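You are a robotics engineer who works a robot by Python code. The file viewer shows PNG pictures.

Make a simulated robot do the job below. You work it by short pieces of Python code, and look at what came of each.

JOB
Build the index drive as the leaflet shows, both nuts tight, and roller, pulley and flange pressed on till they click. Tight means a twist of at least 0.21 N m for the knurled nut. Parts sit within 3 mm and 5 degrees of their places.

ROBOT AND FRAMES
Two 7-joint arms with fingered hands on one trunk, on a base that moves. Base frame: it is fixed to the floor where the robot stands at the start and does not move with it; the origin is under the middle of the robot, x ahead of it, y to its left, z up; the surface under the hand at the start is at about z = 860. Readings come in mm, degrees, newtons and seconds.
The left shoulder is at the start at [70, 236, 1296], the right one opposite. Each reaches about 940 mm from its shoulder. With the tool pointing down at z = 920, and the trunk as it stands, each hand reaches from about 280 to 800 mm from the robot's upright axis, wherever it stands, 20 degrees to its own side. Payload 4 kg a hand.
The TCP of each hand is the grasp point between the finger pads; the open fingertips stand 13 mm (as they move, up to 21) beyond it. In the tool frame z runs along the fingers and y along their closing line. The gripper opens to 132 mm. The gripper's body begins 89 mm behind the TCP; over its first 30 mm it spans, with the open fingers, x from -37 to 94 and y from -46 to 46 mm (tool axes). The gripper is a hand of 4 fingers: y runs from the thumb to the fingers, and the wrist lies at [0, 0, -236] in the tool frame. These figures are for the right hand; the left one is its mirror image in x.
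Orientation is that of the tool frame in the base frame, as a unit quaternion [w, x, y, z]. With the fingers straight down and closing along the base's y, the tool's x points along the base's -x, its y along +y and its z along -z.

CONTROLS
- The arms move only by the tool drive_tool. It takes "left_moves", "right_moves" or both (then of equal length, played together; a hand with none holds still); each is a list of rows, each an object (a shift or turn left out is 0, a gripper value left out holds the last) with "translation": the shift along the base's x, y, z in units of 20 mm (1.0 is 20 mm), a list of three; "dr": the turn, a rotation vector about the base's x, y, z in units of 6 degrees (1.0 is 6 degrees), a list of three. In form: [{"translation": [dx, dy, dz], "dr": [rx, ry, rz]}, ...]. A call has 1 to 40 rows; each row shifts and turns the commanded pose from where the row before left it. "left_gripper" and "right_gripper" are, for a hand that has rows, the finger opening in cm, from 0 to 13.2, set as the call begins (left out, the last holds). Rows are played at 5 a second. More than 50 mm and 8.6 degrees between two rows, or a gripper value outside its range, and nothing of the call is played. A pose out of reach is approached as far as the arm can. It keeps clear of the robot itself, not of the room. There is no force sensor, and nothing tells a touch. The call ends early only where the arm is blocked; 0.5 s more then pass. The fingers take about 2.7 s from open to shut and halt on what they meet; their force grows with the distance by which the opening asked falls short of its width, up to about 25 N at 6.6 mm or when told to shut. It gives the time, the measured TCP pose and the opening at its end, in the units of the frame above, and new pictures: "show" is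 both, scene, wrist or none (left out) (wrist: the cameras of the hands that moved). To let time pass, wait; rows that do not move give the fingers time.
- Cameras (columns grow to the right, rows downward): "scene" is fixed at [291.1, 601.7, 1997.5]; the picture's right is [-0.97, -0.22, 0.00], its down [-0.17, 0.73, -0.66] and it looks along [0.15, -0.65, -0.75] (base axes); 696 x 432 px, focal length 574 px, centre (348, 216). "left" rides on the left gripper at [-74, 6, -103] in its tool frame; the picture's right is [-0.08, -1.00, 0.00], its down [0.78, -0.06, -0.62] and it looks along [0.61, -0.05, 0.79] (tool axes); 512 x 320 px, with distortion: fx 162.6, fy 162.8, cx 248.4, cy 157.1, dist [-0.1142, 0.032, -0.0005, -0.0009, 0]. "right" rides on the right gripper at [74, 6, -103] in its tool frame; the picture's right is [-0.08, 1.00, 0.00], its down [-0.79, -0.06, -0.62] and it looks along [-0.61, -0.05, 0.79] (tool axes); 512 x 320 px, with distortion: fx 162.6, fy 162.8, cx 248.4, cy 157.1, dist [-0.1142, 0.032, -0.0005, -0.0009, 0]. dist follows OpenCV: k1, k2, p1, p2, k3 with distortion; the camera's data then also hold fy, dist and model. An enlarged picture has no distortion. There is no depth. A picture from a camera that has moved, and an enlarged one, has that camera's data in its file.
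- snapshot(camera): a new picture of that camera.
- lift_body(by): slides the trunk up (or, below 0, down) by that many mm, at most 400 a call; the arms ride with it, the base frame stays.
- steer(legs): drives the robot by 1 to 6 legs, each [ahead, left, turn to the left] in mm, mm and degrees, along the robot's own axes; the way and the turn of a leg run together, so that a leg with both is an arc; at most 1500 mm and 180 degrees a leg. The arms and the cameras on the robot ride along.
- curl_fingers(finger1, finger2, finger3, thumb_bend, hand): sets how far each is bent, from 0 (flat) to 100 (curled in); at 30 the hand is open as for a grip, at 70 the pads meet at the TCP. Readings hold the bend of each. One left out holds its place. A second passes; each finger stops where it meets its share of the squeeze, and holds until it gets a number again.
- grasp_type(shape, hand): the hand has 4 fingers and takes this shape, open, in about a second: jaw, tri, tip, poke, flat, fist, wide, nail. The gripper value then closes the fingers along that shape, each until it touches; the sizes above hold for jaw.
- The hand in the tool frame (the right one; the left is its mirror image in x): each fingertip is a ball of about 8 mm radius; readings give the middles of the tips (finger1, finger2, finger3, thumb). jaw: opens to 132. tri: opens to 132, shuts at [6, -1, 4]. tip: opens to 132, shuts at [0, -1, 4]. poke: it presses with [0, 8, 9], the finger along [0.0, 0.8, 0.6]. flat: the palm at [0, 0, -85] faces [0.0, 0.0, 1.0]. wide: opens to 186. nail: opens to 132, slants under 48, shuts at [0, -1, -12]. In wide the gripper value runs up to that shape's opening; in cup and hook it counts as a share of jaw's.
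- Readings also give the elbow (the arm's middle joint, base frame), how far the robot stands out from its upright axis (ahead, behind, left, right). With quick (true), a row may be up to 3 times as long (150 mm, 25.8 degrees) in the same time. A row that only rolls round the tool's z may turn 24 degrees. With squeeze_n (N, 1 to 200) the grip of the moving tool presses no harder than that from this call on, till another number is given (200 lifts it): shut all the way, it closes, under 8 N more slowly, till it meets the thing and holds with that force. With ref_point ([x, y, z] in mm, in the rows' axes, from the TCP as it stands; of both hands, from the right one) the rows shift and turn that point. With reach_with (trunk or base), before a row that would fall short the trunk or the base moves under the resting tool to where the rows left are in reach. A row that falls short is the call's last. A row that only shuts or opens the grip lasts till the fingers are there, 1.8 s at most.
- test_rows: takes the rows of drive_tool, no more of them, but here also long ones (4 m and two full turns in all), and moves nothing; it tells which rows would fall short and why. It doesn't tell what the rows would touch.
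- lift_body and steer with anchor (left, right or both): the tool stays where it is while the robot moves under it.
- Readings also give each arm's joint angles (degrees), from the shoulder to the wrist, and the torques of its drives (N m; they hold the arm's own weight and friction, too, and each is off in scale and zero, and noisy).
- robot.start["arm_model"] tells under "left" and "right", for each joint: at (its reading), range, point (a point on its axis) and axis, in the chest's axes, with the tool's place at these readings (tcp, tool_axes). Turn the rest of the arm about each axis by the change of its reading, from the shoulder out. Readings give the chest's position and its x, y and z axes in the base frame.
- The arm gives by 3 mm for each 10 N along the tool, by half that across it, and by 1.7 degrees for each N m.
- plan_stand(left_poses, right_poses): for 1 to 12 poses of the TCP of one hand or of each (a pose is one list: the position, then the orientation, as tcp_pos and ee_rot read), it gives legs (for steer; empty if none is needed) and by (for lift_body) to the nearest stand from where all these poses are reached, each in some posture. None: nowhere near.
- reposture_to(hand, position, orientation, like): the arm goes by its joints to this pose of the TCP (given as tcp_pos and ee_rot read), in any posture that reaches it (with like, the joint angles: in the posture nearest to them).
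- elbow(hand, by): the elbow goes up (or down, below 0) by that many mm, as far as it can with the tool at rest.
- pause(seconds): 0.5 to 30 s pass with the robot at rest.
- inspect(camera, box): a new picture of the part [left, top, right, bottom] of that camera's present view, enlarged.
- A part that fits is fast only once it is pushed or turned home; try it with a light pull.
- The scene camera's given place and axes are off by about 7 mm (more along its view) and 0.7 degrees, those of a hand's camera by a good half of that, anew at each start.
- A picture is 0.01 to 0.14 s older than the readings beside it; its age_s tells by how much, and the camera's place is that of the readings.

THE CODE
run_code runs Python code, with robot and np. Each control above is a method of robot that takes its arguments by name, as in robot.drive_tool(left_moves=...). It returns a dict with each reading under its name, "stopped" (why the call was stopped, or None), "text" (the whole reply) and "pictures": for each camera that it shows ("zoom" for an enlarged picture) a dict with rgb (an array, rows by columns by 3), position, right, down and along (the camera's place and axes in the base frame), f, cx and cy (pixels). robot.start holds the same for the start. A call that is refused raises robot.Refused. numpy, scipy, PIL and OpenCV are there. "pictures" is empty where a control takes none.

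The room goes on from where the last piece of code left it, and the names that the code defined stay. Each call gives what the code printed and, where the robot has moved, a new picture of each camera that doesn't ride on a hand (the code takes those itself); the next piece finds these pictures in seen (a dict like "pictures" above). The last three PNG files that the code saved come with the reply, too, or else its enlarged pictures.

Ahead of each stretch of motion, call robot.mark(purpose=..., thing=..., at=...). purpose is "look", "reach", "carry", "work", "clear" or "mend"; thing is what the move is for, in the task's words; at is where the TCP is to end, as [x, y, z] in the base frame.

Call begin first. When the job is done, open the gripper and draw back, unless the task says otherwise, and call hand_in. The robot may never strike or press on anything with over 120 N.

Request:
begin()

```text
The code runs in /workdir/runs/start0.
time: 0.0
left_tcp_pos: [484.4, -26.5, 1218.5]
left_ee_rot: [-0.001, 0.0, 1.0, 0.001]
left_grip_width: 132.1
left_shape: jaw
left_bend: [30.0, 30.0, 30.0, 30.0]
left_fingertips: [[-23.3, 74.1, 4.3], [0.3, 73.6, 5.4], [23.2, 73.2, 4.4], [0.3, -76.3, 4.3]]
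left_joint angles: [132.2, 4.5, -104.6, 87.6, -81.5, 42.3, -99.2]
left_joint torques: [23.75, 3.92, 5.58, -5.37, -0.1, -0.03, 0.05]
left_elbow: [332.0, 230.6, 1526.1]
right_tcp_pos: [430.0, -515.7, 1126.2]
right_ee_rot: [0.0, 0.0, 1.0, 0.0]
right_grip_width: 132.0
right_shape: jaw
right_bend: [30.0, 30.0, 30.0, 30.0]
right_fingertips: [[23.4, 74.4, 6.2], [0.2, 74.2, 5.2], [-22.9, 74.3, 5.1], [0.4, -75.3, 4.2]]
right_joint angles: [-11.5, 121.2, 8.9, 103.2, -77.9, 28.5, 22.0]
right_joint torques: [9.51, 14.27, 7.6, -3.09, -0.02, 0.05, -0.01]
right_elbow: [136.1, -530.3, 1469.9]
trunk travel left (down, up): [-775.0, 165.0]
robot x, y, heading: [-0.1, -2.9, -0.1]
stands out: [585.0, 288.0, 302.0, 612.0]
chest position: [4.6, -2.4, 1295.1]
chest axes: [[1.0, 0.0, -0.003], [0.0, 1.0, 0.0019], [0.003, -0.0019, 1.0]]
at 0 s; pictures: scene
```

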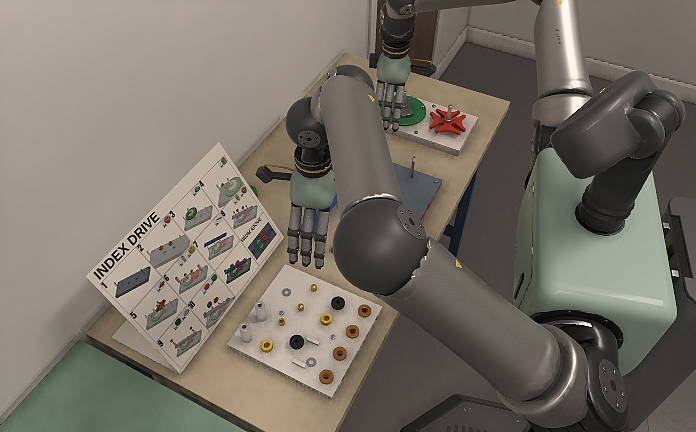

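```python
from PIL import Image
import cv2, os
print(robot.start.keys())
print(robot.start['arm_model'])
r=robot.inspect(camera='scene',box=[80,130,300,380])
print(r['text'])
def save(p,name):
    Image.fromarray(p['rgb']).save(name)
save(r['pictures']['zoom'],'leaf.png')
print({k:v for k,v in r['pictures']['zoom'].items() if k!='rgb'}, r['pictures']['zoom']['rgb'].shape)
r=robot.inspect(camera='scene',box=[215,255,395,405])
save(r['pictures']['zoom'],'tray.png')
r=robot.inspect(camera='scene',box=[330,70,510,240])
save(r['pictures']['zoom'],'tray2.png')
```

```text
dict_keys(['stopped', 'text', 'time', 'left_tcp_pos', 'left_ee_rot', 'left_grip_width', 'left_shape', 'left_bend', 'left_fingertips', 'left_joint angles', 'left_joint torques', 'left_elbow', 'right_tcp_pos', 'right_ee_rot', 'right_grip_width', 'right_shape', 'right_bend', 'right_fingertips', 'right_joint angles', 'right_joint torques', 'right_elbow', 'trunk travel left (down, up)', 'robot x, y, heading', 'stands out', 'chest position', 'chest axes', 'pictures', 'arm_model'])
{'left': {'at': [132.2, 4.54, -104.64, 87.64, -81.5, 42.35, -99.21], 'range': [[-66.0, 170.0], [-23.0, 147.0], [-147.0, 147.0], [2.0, 144.0], [-84.0, 84.0], [-115.0, 115.0], [-172.0, 172.0]], 'point': [[66.1, 164.8, 0.2], [66.1, 238.0, 0.0], [142.8, 246.4, 70.0], [329.0, 235.7, 229.2], [423.9, -29.7, 220.9], [476.3, -21.4, 163.1], [476.6, -21.5, 108.1]], 'axis': [[0.0, -1.0, 0.0019], [-0.674, 0.0014, 0.7388], [-0.7364, -0.0805, -0.6717], [0.6373, 0.2505, -0.7288], [-0.7265, -0.1201, -0.6766], [-0.1601, 0.9871, -0.0034], [-0.0045, 0.0027, 1.0]], 'slides': [False, False, False, False, False, False, False], 'tcp': [477.4, -22.0, -73.3], 'tool_axes': [[-1.0, -0.0001, -0.0045], [-0.0001, 1.0, -0.0027], [0.0045, -0.0027, -1.0]]}, 'right': {'at':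 [-11.54, 121.22, 8.87, 103.2, -77.89, 28.49, 21.99], 'range': [[-66.0, 170.0], [-23.0, 147.0], [-147.0, 147.0], [2.0, 144.0], [-84.0, 84.0], [-115.0, 115.0], [-172.0, 172.0]], 'point': [[66.1, -159.8, 0.8], [66.1, -233.0, 0.9], [76.7, -322.0, 54.1], [132.8, -527.2, 176.0], [407.8, -476.3, 140.6], [422.2, -511.3, 71.8], [422.5, -511.5, 16.8]], 'axis': [[0.0, -1.0, 0.0019], [-0.9804, 0.0004, 0.197], [0.1021, -0.8542, 0.5099], [0.0153, 0.5138, 0.8577], [0.3265, -0.8134, 0.4814], [0.9273, 0.3744, 0.0037], [0.0053, -0.0033, -1.0]], 'slides': [False, False, False, False, False, False, False], 'tcp': [423.5, -512.1, -164.5], 'tool_axes': [[-1.0, 0.0001, -0.0053], [0.0002, 1.0, -0.0033], [0.0053, -0.0033, -1.0]]}}
1.73 times; it has an f, cx and cy of its own
{'position': array([ 291.1,  601.7, 1997.5]), 'right': array([-0.9748, -0.223 ,  0.    ]), 'down': array([-0.1669,  0.7294, -0.6634]), 'along': array([ 0.1479, -0.6467, -0.7482]), 'f': 991.7, 'cx': 601.3, 'cy': 148.6, 'age_s': 0.076} (432, 696, 3)
at 0 s; pictures: leaf.png, tray.png, tray2.png
```

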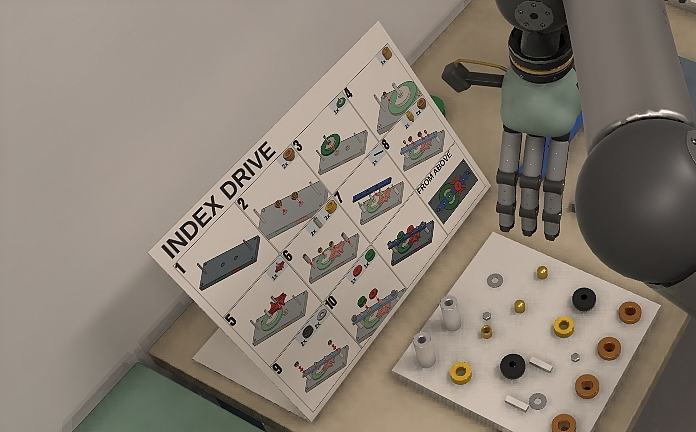

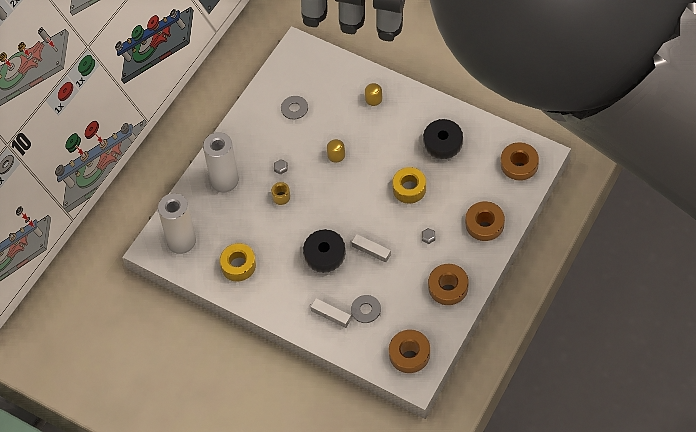

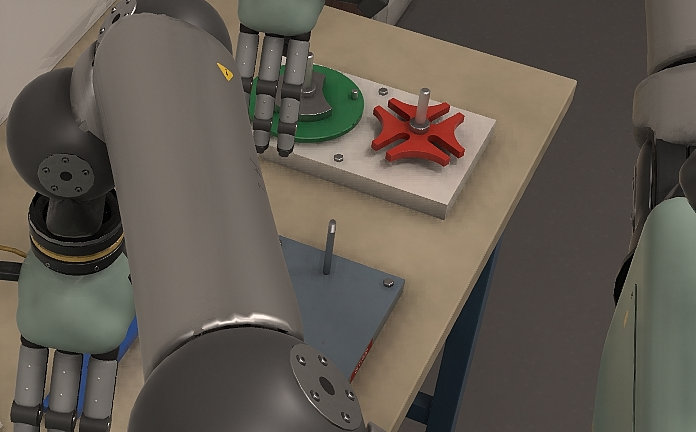

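```python
def mosaic(cam,box,Z=6):
    W,H=(696,432) if cam=='scene' else (512,320)
    l,t,r_,b=box
    out=np.zeros((int((b-t)*Z),int((r_-l)*Z),3),np.uint8)
    tw,th=W/Z,H/Z
    y=t
    while y<b:
        x=l
        while x<r_:
            xx=min(x,W-tw); yy=min(y,H-th)
            p=robot.inspect(camera=cam,box=[xx,yy,xx+tw,yy+th])['pictures']['zoom']
            # offset
            s=p['f']/574.0
            ox=348*s-p['cx']; oy=216*s-p['cy']
            M=np.array([[Z/s,0,ox*Z/s-l*Z],[0,Z/s,oy*Z/s-t*Z]])
            w=cv2.warpAffine(p['rgb'],M,(out.shape[1],out.shape[0]),flags=cv2.INTER_LINEAR)
            m=cv2.warpAffine(np.ones(p['rgb'].shape[:2],np.uint8)*255,M,(out.shape[1],out.shape[0]))==255
            out[m]=w[m]
            x+=tw-4
        y+=th-4
    return out
print(seen.keys() if 'seen' in globals() else None)
print({k:v for k,v in robot.start['pictures']['scene'].items() if k!='rgb'})
m=mosaic('scene',[80,136,290,380])
src=(np.array([[87,276],[219,142],[283,238],[180,374]])-[80,136])*6
dst=np.array([[0,0],[1800,0],[1800,1270],[0,1270]])
Hm=cv2.getPerspectiveTransform(src.astype(np.float32),dst.astype(np.float32))
lf=cv2.warpPerspective(m,Hm,(1800,1270),flags=cv2.INTER_CUBIC)
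Image.fromarray(lf).save('leaf.png')
```

```text
dict_keys(['scene'])
{'position': array([ 291.1,  601.7, 1997.5]), 'right': array([-0.9748, -0.223 ,  0.    ]), 'down': array([-0.1669,  0.7294, -0.6634]), 'along': array([ 0.1479, -0.6467, -0.7482]), 'f': 573.9, 'cx': 348.0, 'cy': 216.0, 'age_s': 0.076}
at 0 s; pictures: leaf.png
```

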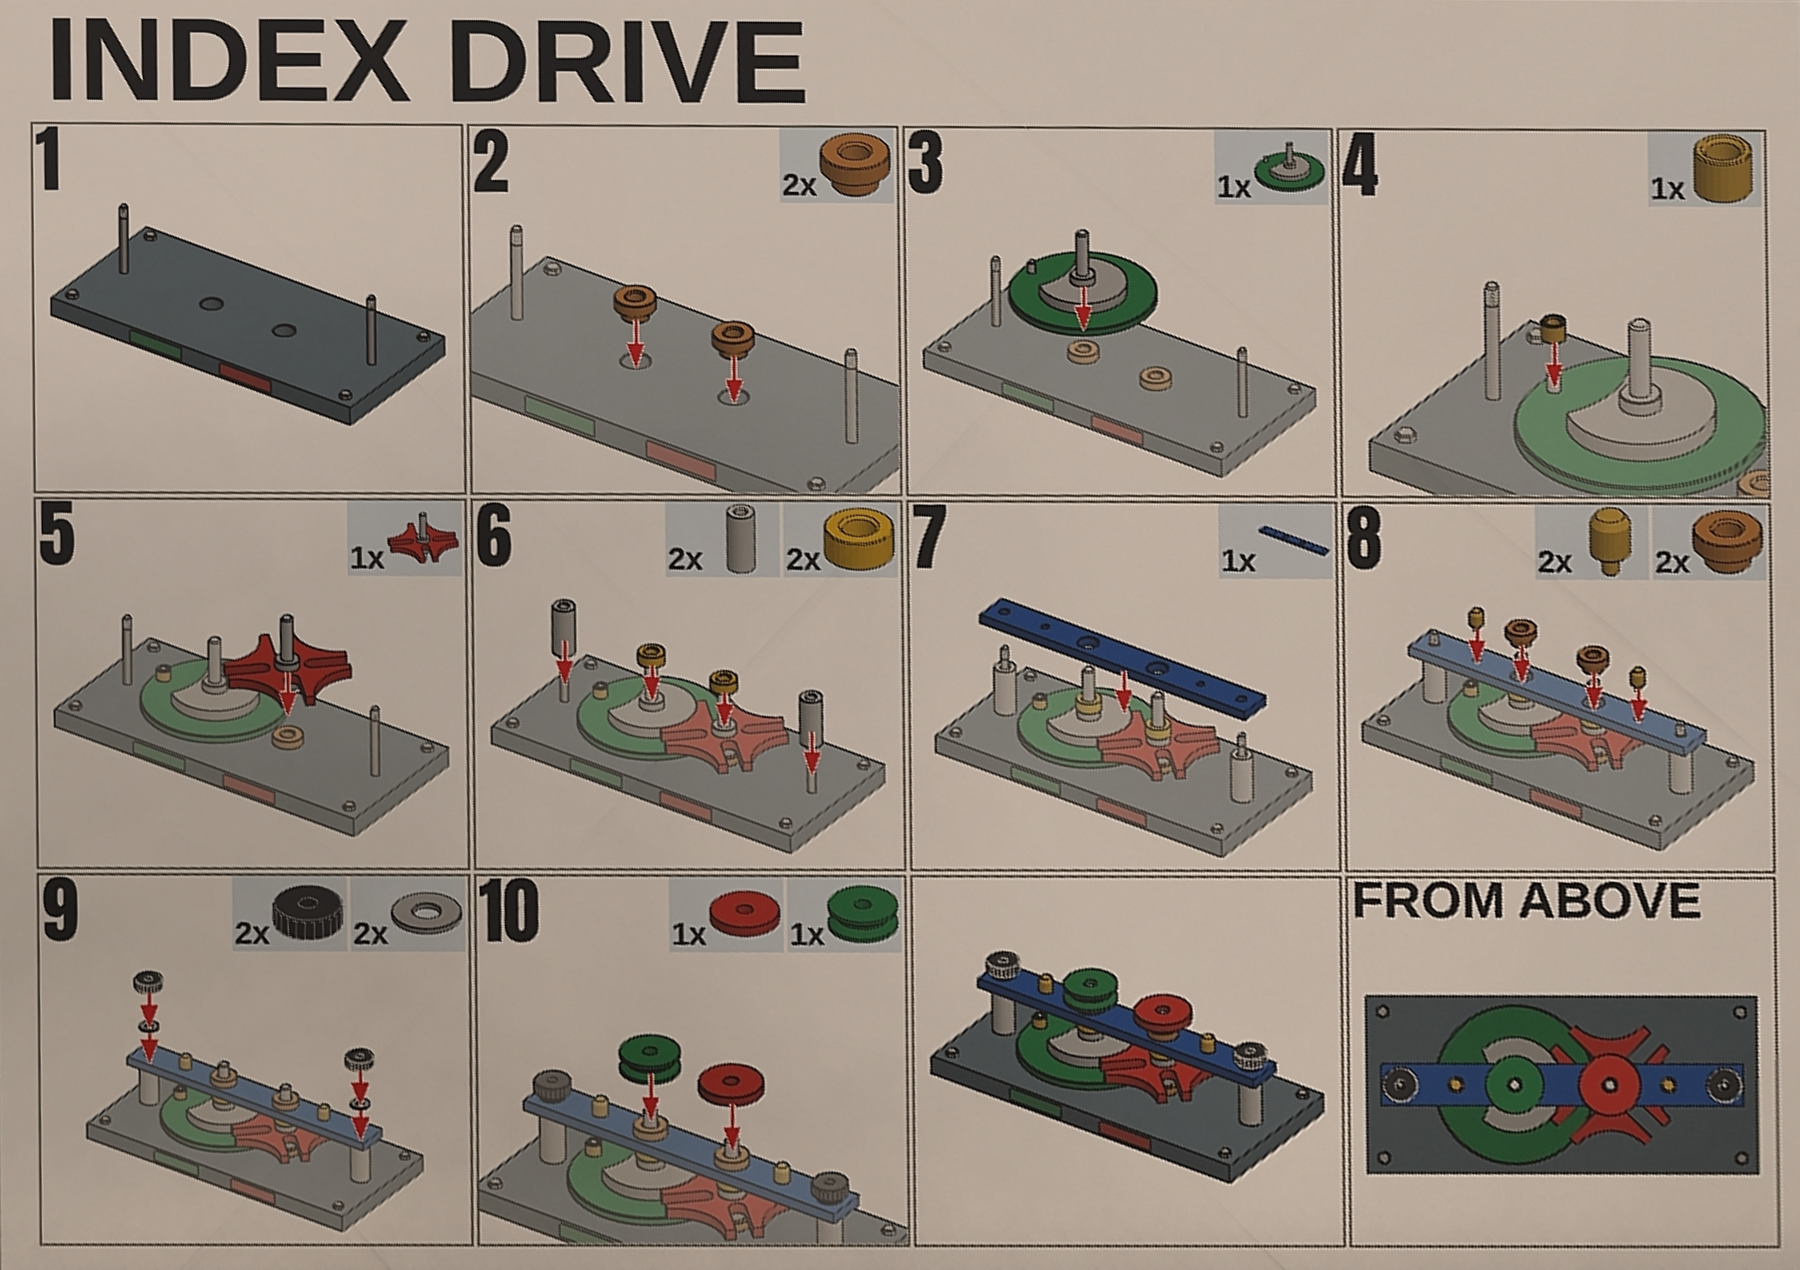

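```python
import pickle
L=robot.snapshot(camera='left'); R=robot.snapshot(camera='right')
pl=L['pictures']['left']; pr=R['pictures']['right']
print({k:v for k,v in pl.items() if k!='rgb'})
print({k:v for k,v in pr.items() if k!='rgb'})
Image.fromarray(pl['rgb']).resize((1536,960),Image.LANCZOS).save('l.png')
Image.fromarray(pr['rgb']).resize((1536,960),Image.LANCZOS).save('r.png')
Image.fromarray(mosaic('scene',[210,40,520,410],Z=4)).save('s.png')
```

```text
{'position': array([ 558.8,  -20.5, 1322. ]), 'right': array([ 7.860e-02, -9.969e-01, -2.000e-04]), 'down': array([-0.7841, -0.0619,  0.6175]), 'along': array([-0.6156, -0.0484, -0.7866]), 'f': 162.6, 'cx': 248.4, 'cy': 157.1, 'fy': 162.8, 'dist': array([-0.1142,  0.032 , -0.0005, -0.0009,  0.    ]), 'model': 'radial', 'age_s': 0.041}
{'position': array([ 356.1, -510.7, 1230.6]), 'right': array([ 7.76e-02,  9.97e-01, -4.00e-04]), 'down': array([ 0.7845, -0.0608,  0.617 ]), 'along': array([ 0.6152, -0.0481, -0.7869]), 'f': 162.6, 'cx': 248.4, 'cy': 157.1, 'fy': 162.8, 'dist': array([-0.1142,  0.032 , -0.0005, -0.0009,  0.    ]), 'model': 'radial', 'age_s': 0.041}
at 0 s; pictures: l.png, r.png, s.png
```

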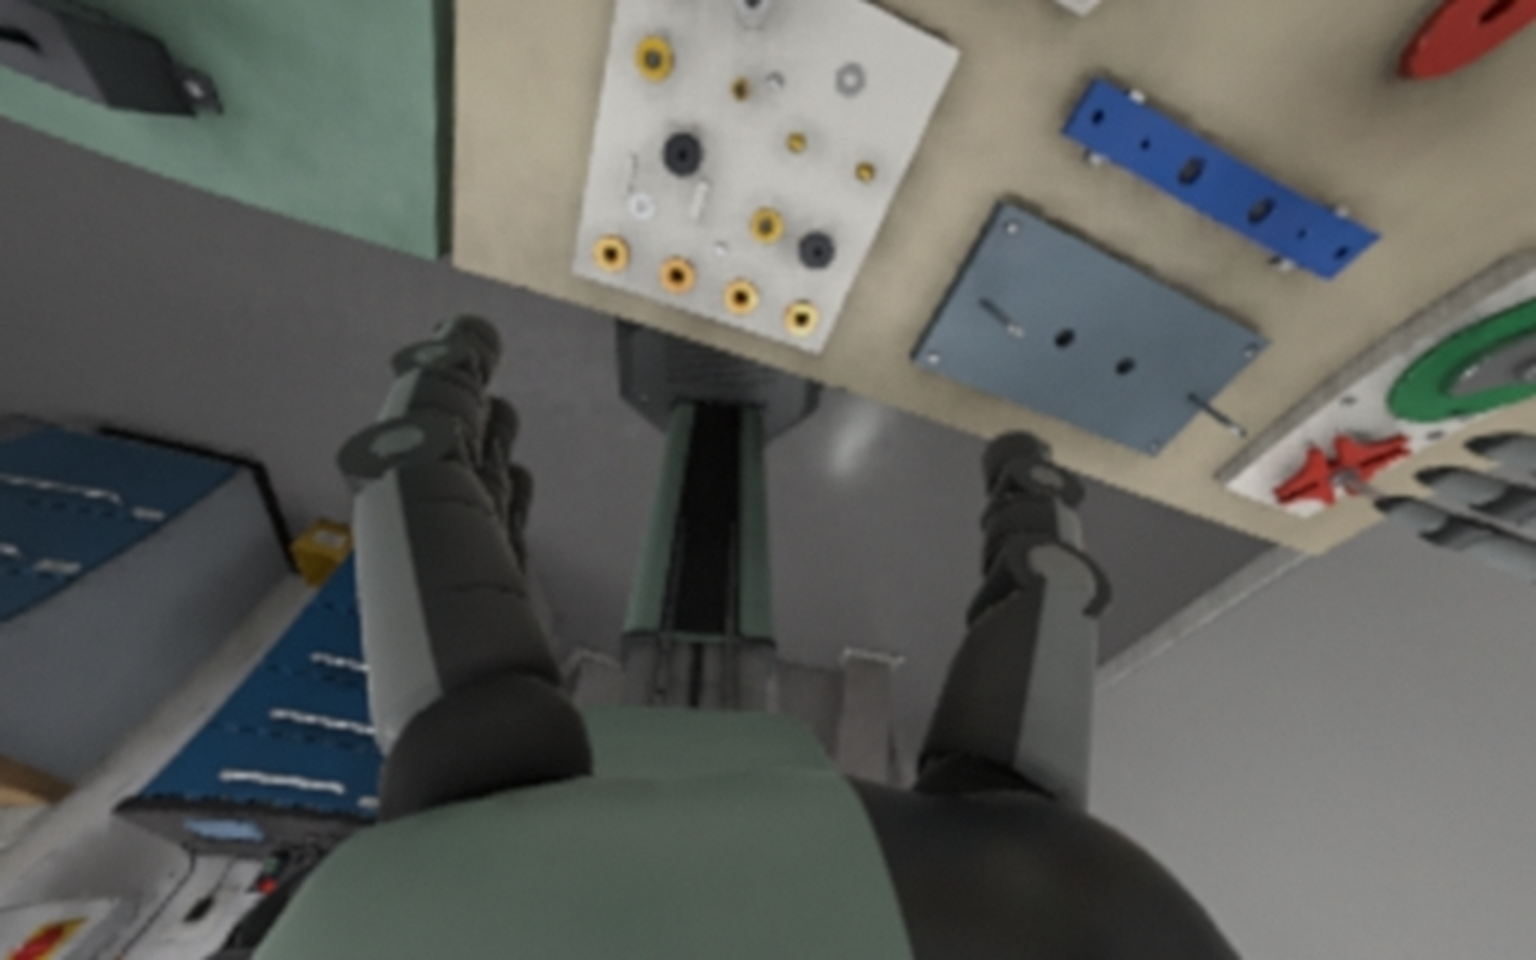

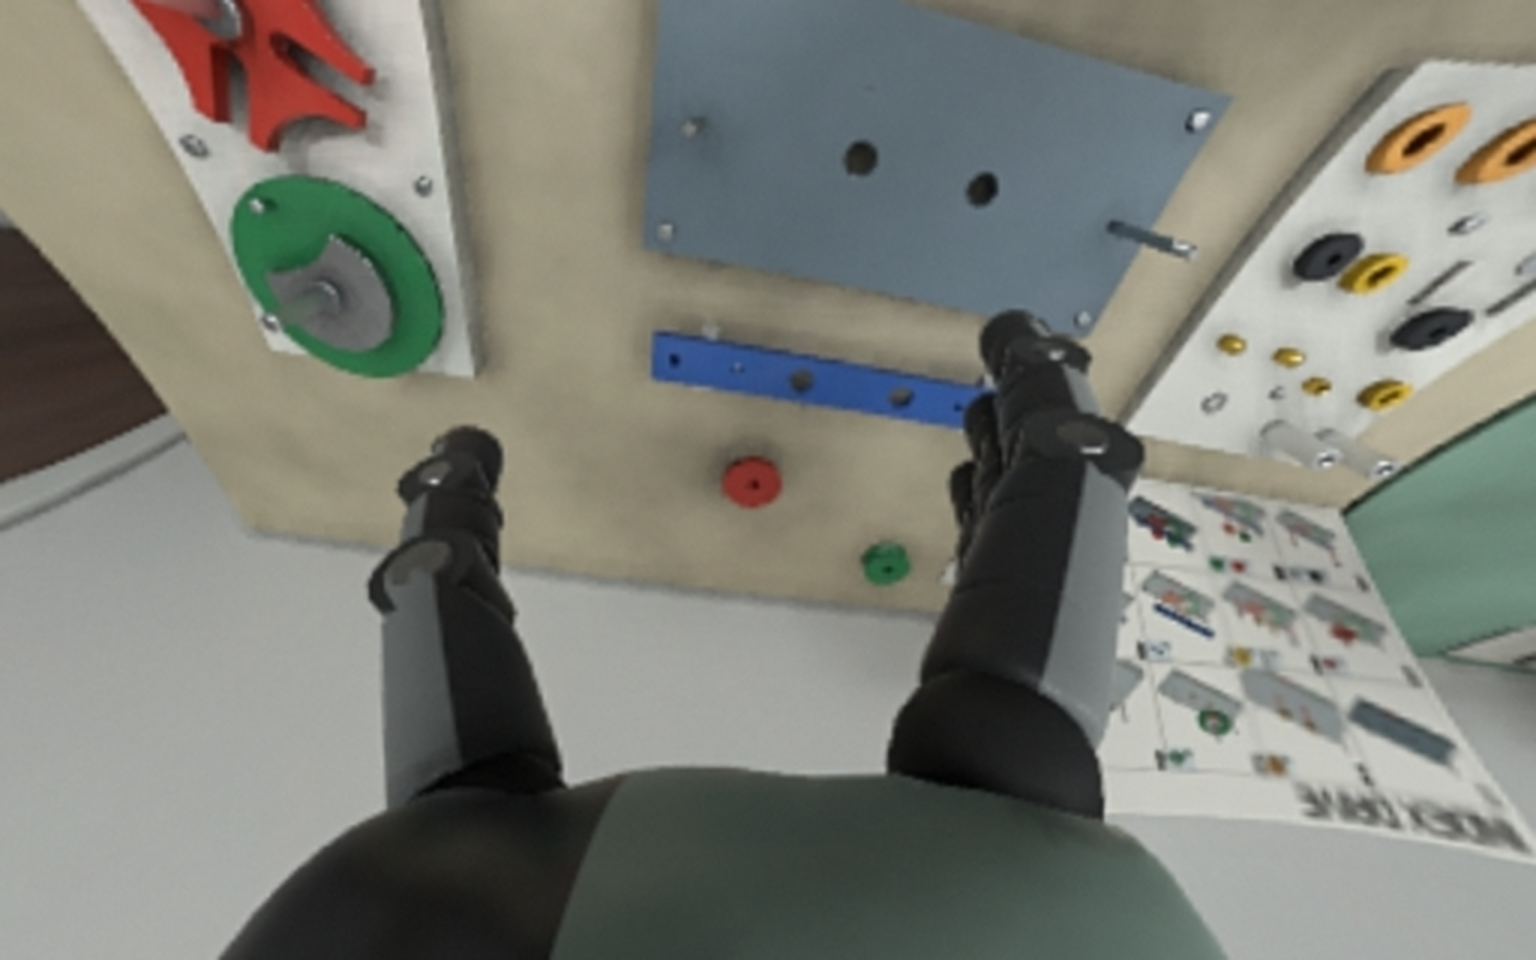

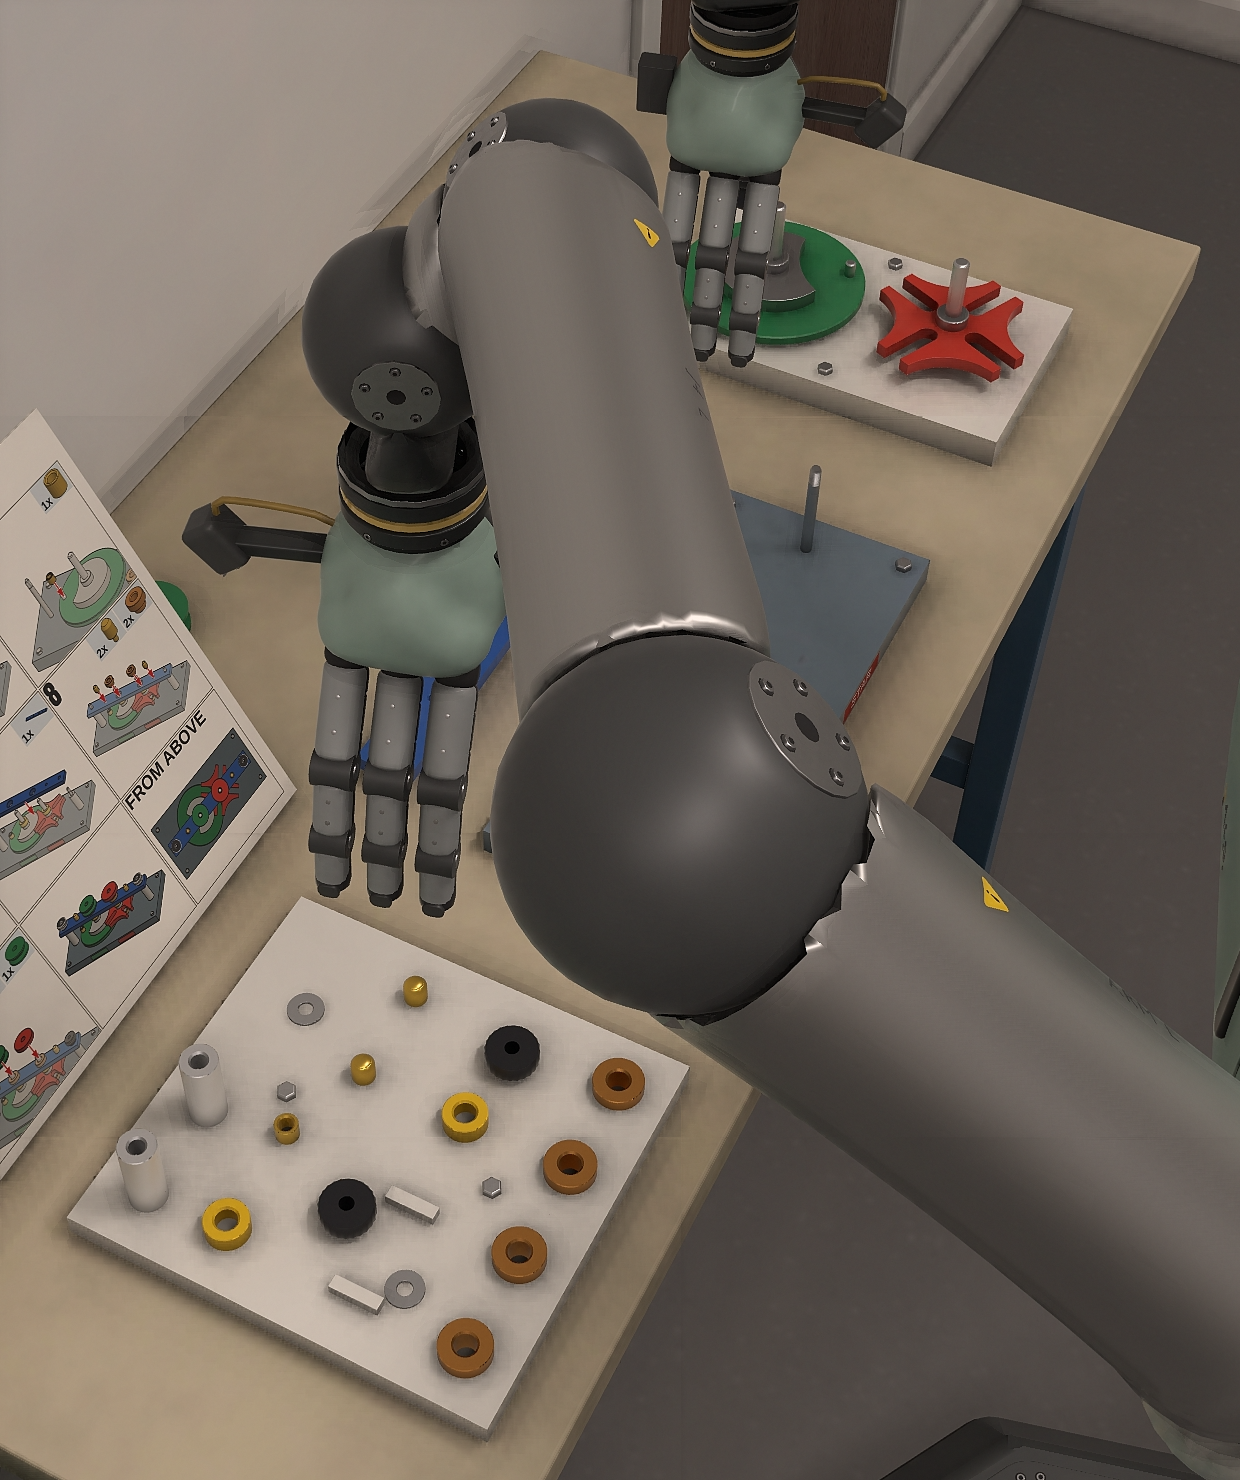

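```python
def zoom(cam,box):
    r=robot.inspect(camera=cam,box=[float(b) for b in box])
    return r['pictures']['zoom']
def info(p): return {k:(np.round(v,4).tolist() if isinstance(v,np.ndarray) else v) for k,v in p.items() if k!='rgb'}
z1=zoom('left',[180,0,330,125]); print(info(z1), z1['rgb'].shape)
z2=zoom('right',[205,0,420,150]); print(info(z2))
z3=zoom('right',[30,0,170,135]); print(info(z3))
for n,z in zip('abc',[z1,z2,z3]):
    Image.fromarray(z['rgb']).resize((1024,640),Image.LANCZOS).save(n+'.png')
```

```text
{'position': [558.8, -20.5, 1322.0], 'right': [0.0786, -0.9969, -0.0002], 'down': [-0.7841, -0.0619, 0.6175], 'along': [-0.6156, -0.0484, -0.7866], 'f': 367.4, 'cx': 238.5, 'cy': 392.5, 'age_s': 0.041} (320, 512, 3)
{'position': [356.1, -510.7, 1230.6], 'right': [0.0776, 0.997, -0.0004], 'down': [0.7845, -0.0608, 0.617], 'along': [0.6152, -0.0481, -0.7869], 'f': 313.4, 'cx': 116.9, 'cy': 333.7, 'age_s': 0.041}
{'position': [356.1, -510.7, 1230.6], 'right': [0.0776, 0.997, -0.0004], 'down': [0.7845, -0.0608, 0.617], 'along': [0.6152, -0.0481, -0.7869], 'f': 345.3, 'cx': 596.6, 'cy': 367.9, 'age_s': 0.041}
at 0 s; pictures: a.png, b.png, c.png
```

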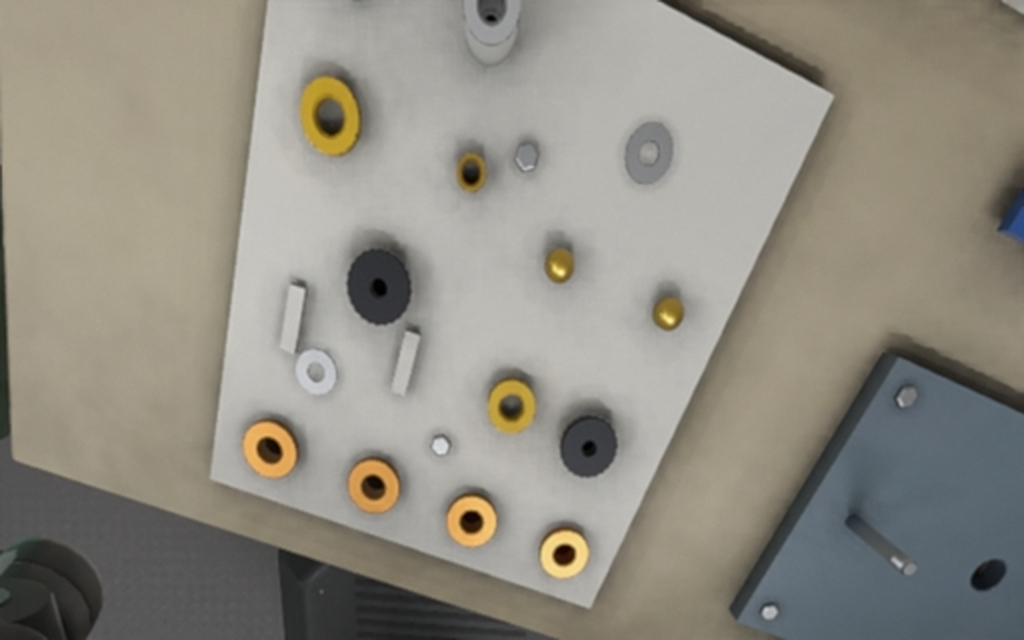

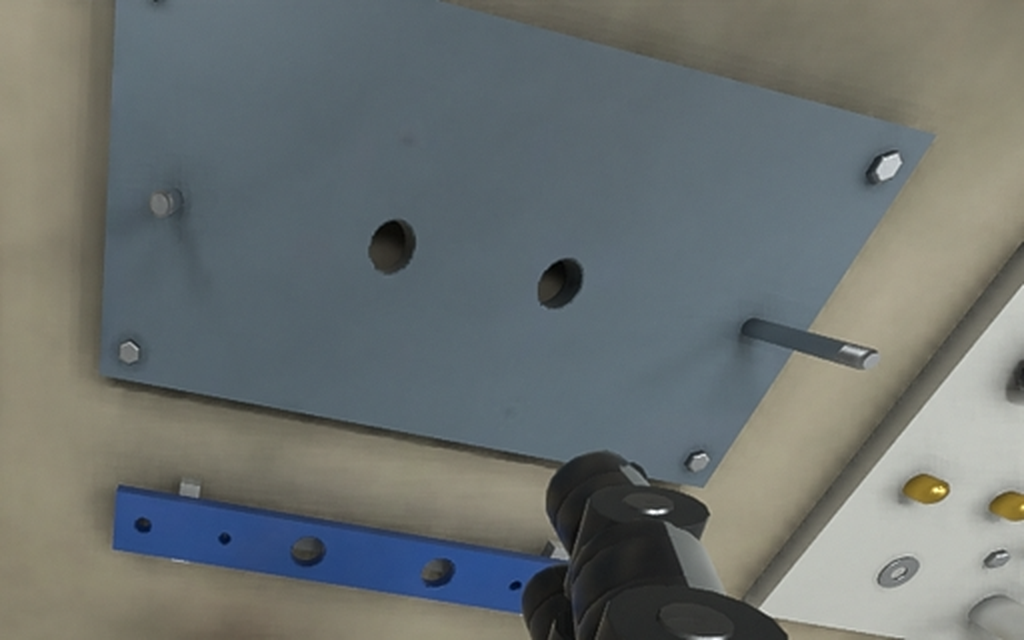

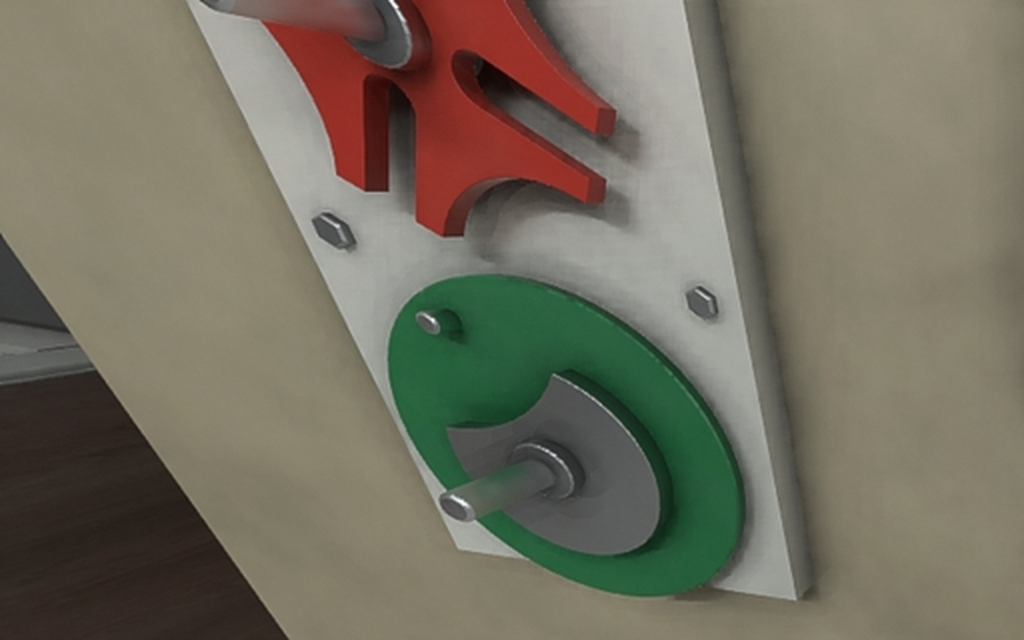

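```python
lib = r'''
import numpy as np, cv2, pickle
from PIL import Image, ImageDraw
from scipy.spatial.transform import Rotation as Rot
from scipy.optimize import least_squares
np.set_printoptions(precision=2,suppress=True,linewidth=160)
A=lambda *a: np.array(a if len(a)>1 else a[0],float)
def q2R(q): return Rot.from_quat([q[1],q[2],q[3],q[0]]).as_matrix()
def R2q(R):
    q=Rot.from_matrix(R).as_quat(); return [float(q[3]),float(q[0]),float(q[1]),float(q[2])]
def rv(v): return Rot.from_rotvec(np.radians(v)).as_matrix()
def Rz(a): return rv([0,0,a])
DOWN=np.diag([-1.,1,-1])
CAL={'scene':np.zeros(6),'left':np.zeros(6),'right':np.zeros(6)}   # camera frame: shift mm, rotvec deg
def rawpose(p):
    R=np.array([p['right'],p['down'],p['along']],float).T
    u,_,vt=np.linalg.svd(R); return np.array(p['position'],float),u@vt
def campose(p,cal=None):
    C,R=rawpose(p)
    c=CAL[p['cam']] if cal is None else cal
    return C+R@c[:3],R@rv(c[3:])
def proj(p,X,cal=None):
    C,R=campose(p,cal); x=(np.asarray(X,float)-C)@R
    a=x[...,0]/x[...,2]; b=x[...,1]/x[...,2]
    if 'dist' in p:
        k1,k2,p1,p2,k3=p['dist']; r2=a*a+b*b; s=1+k1*r2+k2*r2*r2
        a,b=a*s+2*p1*a*b+p2*(r2+2*a*a), b*s+p1*(r2+2*b*b)+2*p2*a*b
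    return np.stack([a*p['f']+p['cx'],b*p.get('fy',p['f'])+p['cy']],-1)
def ray(p,uv,cal=None):
    C,R=campose(p,cal); uv=np.asarray(uv,float)
    d=np.stack([(uv[...,0]-p['cx'])/p['f'],(uv[...,1]-p['cy'])/p['f'],np.ones(uv.shape[:-1])],-1)@R.T
    return C,d/np.linalg.norm(d,axis=-1,keepdims=True)
def onz(p,uv,z,cal=None):
    C,d=ray(p,uv,cal); return C+d*((z-C[2])/d[...,2:3])
def tri(rays):
    M=np.zeros((3,3)); b=np.zeros(3)
    for C,d in rays:
        P=np.eye(3)-np.outer(d,d); M+=P; b+=P@C
    X=np.linalg.solve(M,b)
    return X,[float(np.linalg.norm((np.eye(3)-np.outer(d,d))@(X-C))) for C,d in rays]
def snap(cam):
    p=robot.snapshot(camera=cam)['pictures'][cam]; p['cam']=cam; return p
def zoom(cam,box):
    p=robot.inspect(camera=cam,box=[float(b) for b in box])['pictures']['zoom']; p['cam']=cam; return p
def zoomat(cam,uv,Z=6):
    W,H=(696,432) if cam=='scene' else (512,320)
    w,h=W/Z,H/Z
    l=np.clip(uv[0]-w/2,0,W-w); t=np.clip(uv[1]-h/2,0,H-h)
    return zoom(cam,[l,t,l+w,t+h])
def render(cam,X,Z=6,base=None,maxn=40):
    """colours of the world points X (h,w,3) from tiles of enlarged pictures"""
    base=base or snap(cam); H,W=base['rgb'].shape[:2]
    uvb=proj(base,X); C,R=campose(base); xc=(X-C)@R
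    ok=(xc[...,2]>1)&(uvb[...,0]>=0)&(uvb[...,0]<W)&(uvb[...,1]>=0)&(uvb[...,1]<H)
    ok&=(np.hypot(xc[...,0],xc[...,1])/np.maximum(xc[...,2],1e-6))<2.6
    out=np.zeros(X.shape[:2]+(3,),np.uint8); todo=ok.copy(); n=0
    w,h=W/Z,H/Z
    while todo.sum()>0 and n<maxn:
        u=uvb[todo]; t=u[:,1].min(); band=u[u[:,1]<t+h*0.85]; l=band[:,0].min()
        cu=l+w*0.45; cv=t+h*0.45
        if u[:,0].max()-u[:,0].min()<w*.9 and u[:,1].max()-u[:,1].min()<h*.9: cu=(u[:,0].max()+u[:,0].min())/2; cv=(u[:,1].max()+u[:,1].min())/2
        p=zoomat(cam,[cu,cv],Z); n+=1
        uv=(proj(p,X)-PIXOFF).astype(np.float32)
        m=todo&(uv[...,0]>=0)&(uv[...,0]<=W-1)&(uv[...,1]>=0)&(uv[...,1]<=H-1)
        im=cv2.remap(p['rgb'],uv[...,0],uv[...,1],cv2.INTER_CUBIC,borderMode=cv2.BORDER_REPLICATE)
        out[m]=im[m]; todo&=~m
        todo&=~((abs(uvb[...,0]-cu)<w*.455)&(abs(uvb[...,1]-cv)<h*.455)&~m&((uvb[...,0]<3)|(uvb[...,0]>W-3)|(uvb[...,1]<3)|(uvb[...,1]>H-3)))
        if m.sum()==0: todo&=~((abs(uvb[...,0]-cu)<w*.46)&(abs(uvb[...,1]-cv)<h*.46))
    return out,base
PIXOFF=0.5
def ortho(cam,x0,x1,y0,y1,z,s,Z=6,base=None,maxn=40):
    """top view: up = +x, left = +y; s px per mm"""
    xs=x1-(np.arange(int((x1-x0)*s))+.5)/s; ys=y1-(np.arange(int((y1-y0)*s))+.5)/s
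    X=np.stack(np.broadcast_arrays(xs[:,None],ys[None,:],np.array(float(z))),-1)
    im,b=render(cam,X,Z,base,maxn)
    return dict(rgb=im,x1=x1,y1=y1,x0=x0,y0=y0,z=z,s=s,base={k:v for k,v in b.items() if k!='rgb'},cal=CAL[cam].copy())
def o2w(o,u,v): return A(o['x1']-v/o['s'],o['y1']-u/o['s'],o['z'])
def w2o(o,X):
    X=np.asarray(X,float); C,_=campose(o['base'],o['cal'])
    P=C+(X-C)*((o['z']-C[2])/(X[...,2:3]-C[2]))
    return np.stack([(o['y1']-P[...,1])*o['s'],(o['x1']-P[...,0])*o['s']],-1)
def grid(o,step=20):
    im=Image.fromarray(o['rgb']).convert('RGBA'); ov=Image.new('RGBA',im.size,(0,0,0,0)); d=ImageDraw.Draw(ov)
    for x in np.arange(np.ceil(o['x0']/step)*step,o['x1'],step):
        v=(o['x1']-x)*o['s']; d.line([0,v,im.size[0],v],fill=(0,255,255,70)); d.text((2,v),'%d'%x,fill=(255,0,0,255))
    for y in np.arange(np.ceil(o['y0']/step)*step,o['y1'],step):
        u=(o['y1']-y)*o['s']; d.line([u,0,u,im.size[1]],fill=(0,255,255,70)); d.text((u+1,2),'%d'%y,fill=(255,0,0,255))
    return Image.alpha_composite(im,ov).convert('RGB')
def vcam(cam,X,half,n=600,up=(0,0,1),Z=6,base=None,asp=1.0):
    """a square view centred on X, +-half mm, as a pinhole picture with raw pose data"""
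    base=base or snap(cam); C,R=campose(base); X=A(X); a=X-C; D=np.linalg.norm(a); a/=D
    r=np.cross(a,A(up))
    if np.linalg.norm(r)<0.15: r=np.cross(a,-R[:,1])
    r/=np.linalg.norm(r); dn=np.cross(a,r); m=int(n*asp)
    gu=((np.arange(m)+.5)-m/2)/(n/2)*half; gv=((np.arange(n)+.5)-n/2)/(n/2)*half
    P=X+gu[None,:,None]*r+gv[:,None,None]*dn
    im,b=render(cam,P,Z,base)
    return dict(rgb=im,X=X,r=r,dn=dn,k=half/(n/2),n=n,m=m,base={k:v for k,v in b.items() if k!='rgb'},cal=CAL[cam].copy())
def v2n(v,uv):
    """view pixel -> normalised camera coordinates (independent of the calibration)"""
    uv=np.asarray(uv,float); C,R=campose(v['base'],v['cal'])
    if 'x1' in v: P=np.stack([v['x1']-uv[...,1]/v['s'],v['y1']-uv[...,0]/v['s'],np.full(uv.shape[:-1],v['z'],float)],-1)
    else: P=v['X']+(uv[...,0:1]-v['m']/2)*v['k']*v['r']+(uv[...,1:2]-v['n']/2)*v['k']*v['dn']
    d=(P-C)@R; return d/np.linalg.norm(d,axis=-1,keepdims=True)
def vray(v,uv,cal=None):
    C,R=campose(v['base'],cal); return C,v2n(v,uv)@R.T
def vz(v,uv,z,cal=None):
    C,d=vray(v,uv,cal); return C+d*((z-C[2])/d[...,2:3])
def w2v(v,X,cal=None):
    C,R=campose(v['base'],cal); C0,R0=campose(v['base'],v['cal'])
    d=((np.asarray(X,float)-C)@R)@R0.T
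    if 'x1' in v:
        P=C0+d*((v['z']-C0[2])/d[...,2:3]); return np.stack([(v['y1']-P[...,1])*v['s'],(v['x1']-P[...,0])*v['s']],-1)
    a=np.cross(v['r'],v['dn']); P=C0+d*(((v['X']-C0)@a)/(d@a))[...,None]
    return np.stack([(P-v['X'])@v['r']/v['k']+v['m']/2,(P-v['X'])@v['dn']/v['k']+v['n']/2],-1)
def sv(name,*ims):
    ims=[np.asarray(i['rgb'] if isinstance(i,dict) else i) for i in ims]; h=max(i.shape[0] for i in ims)
    Image.fromarray(np.hstack([np.pad(i,((0,h-i.shape[0]),(0,0),(0,0))) for i in ims])).save(name+'.png')
'''
open('lib1.py','w').write(lib); exec(lib)
import time
t=time.time()
oS=ortho('scene',220,720,-160,240,875,2.5,Z=6); print(time.time()-t)
oL=ortho('left',220,720,-560,240,875,2,Z=4); print(time.time()-t)
oR=ortho('right',220,820,-860,-60,875,2,Z=4); print(time.time()-t)
grid(oS).save('a.png'); grid(oL).save('b.png'); grid(oR).save('c.png')
```

```text
15.799773454666138
28.050403356552124
43.76748013496399
at 0 s; pictures: a.png, b.png, c.png
```

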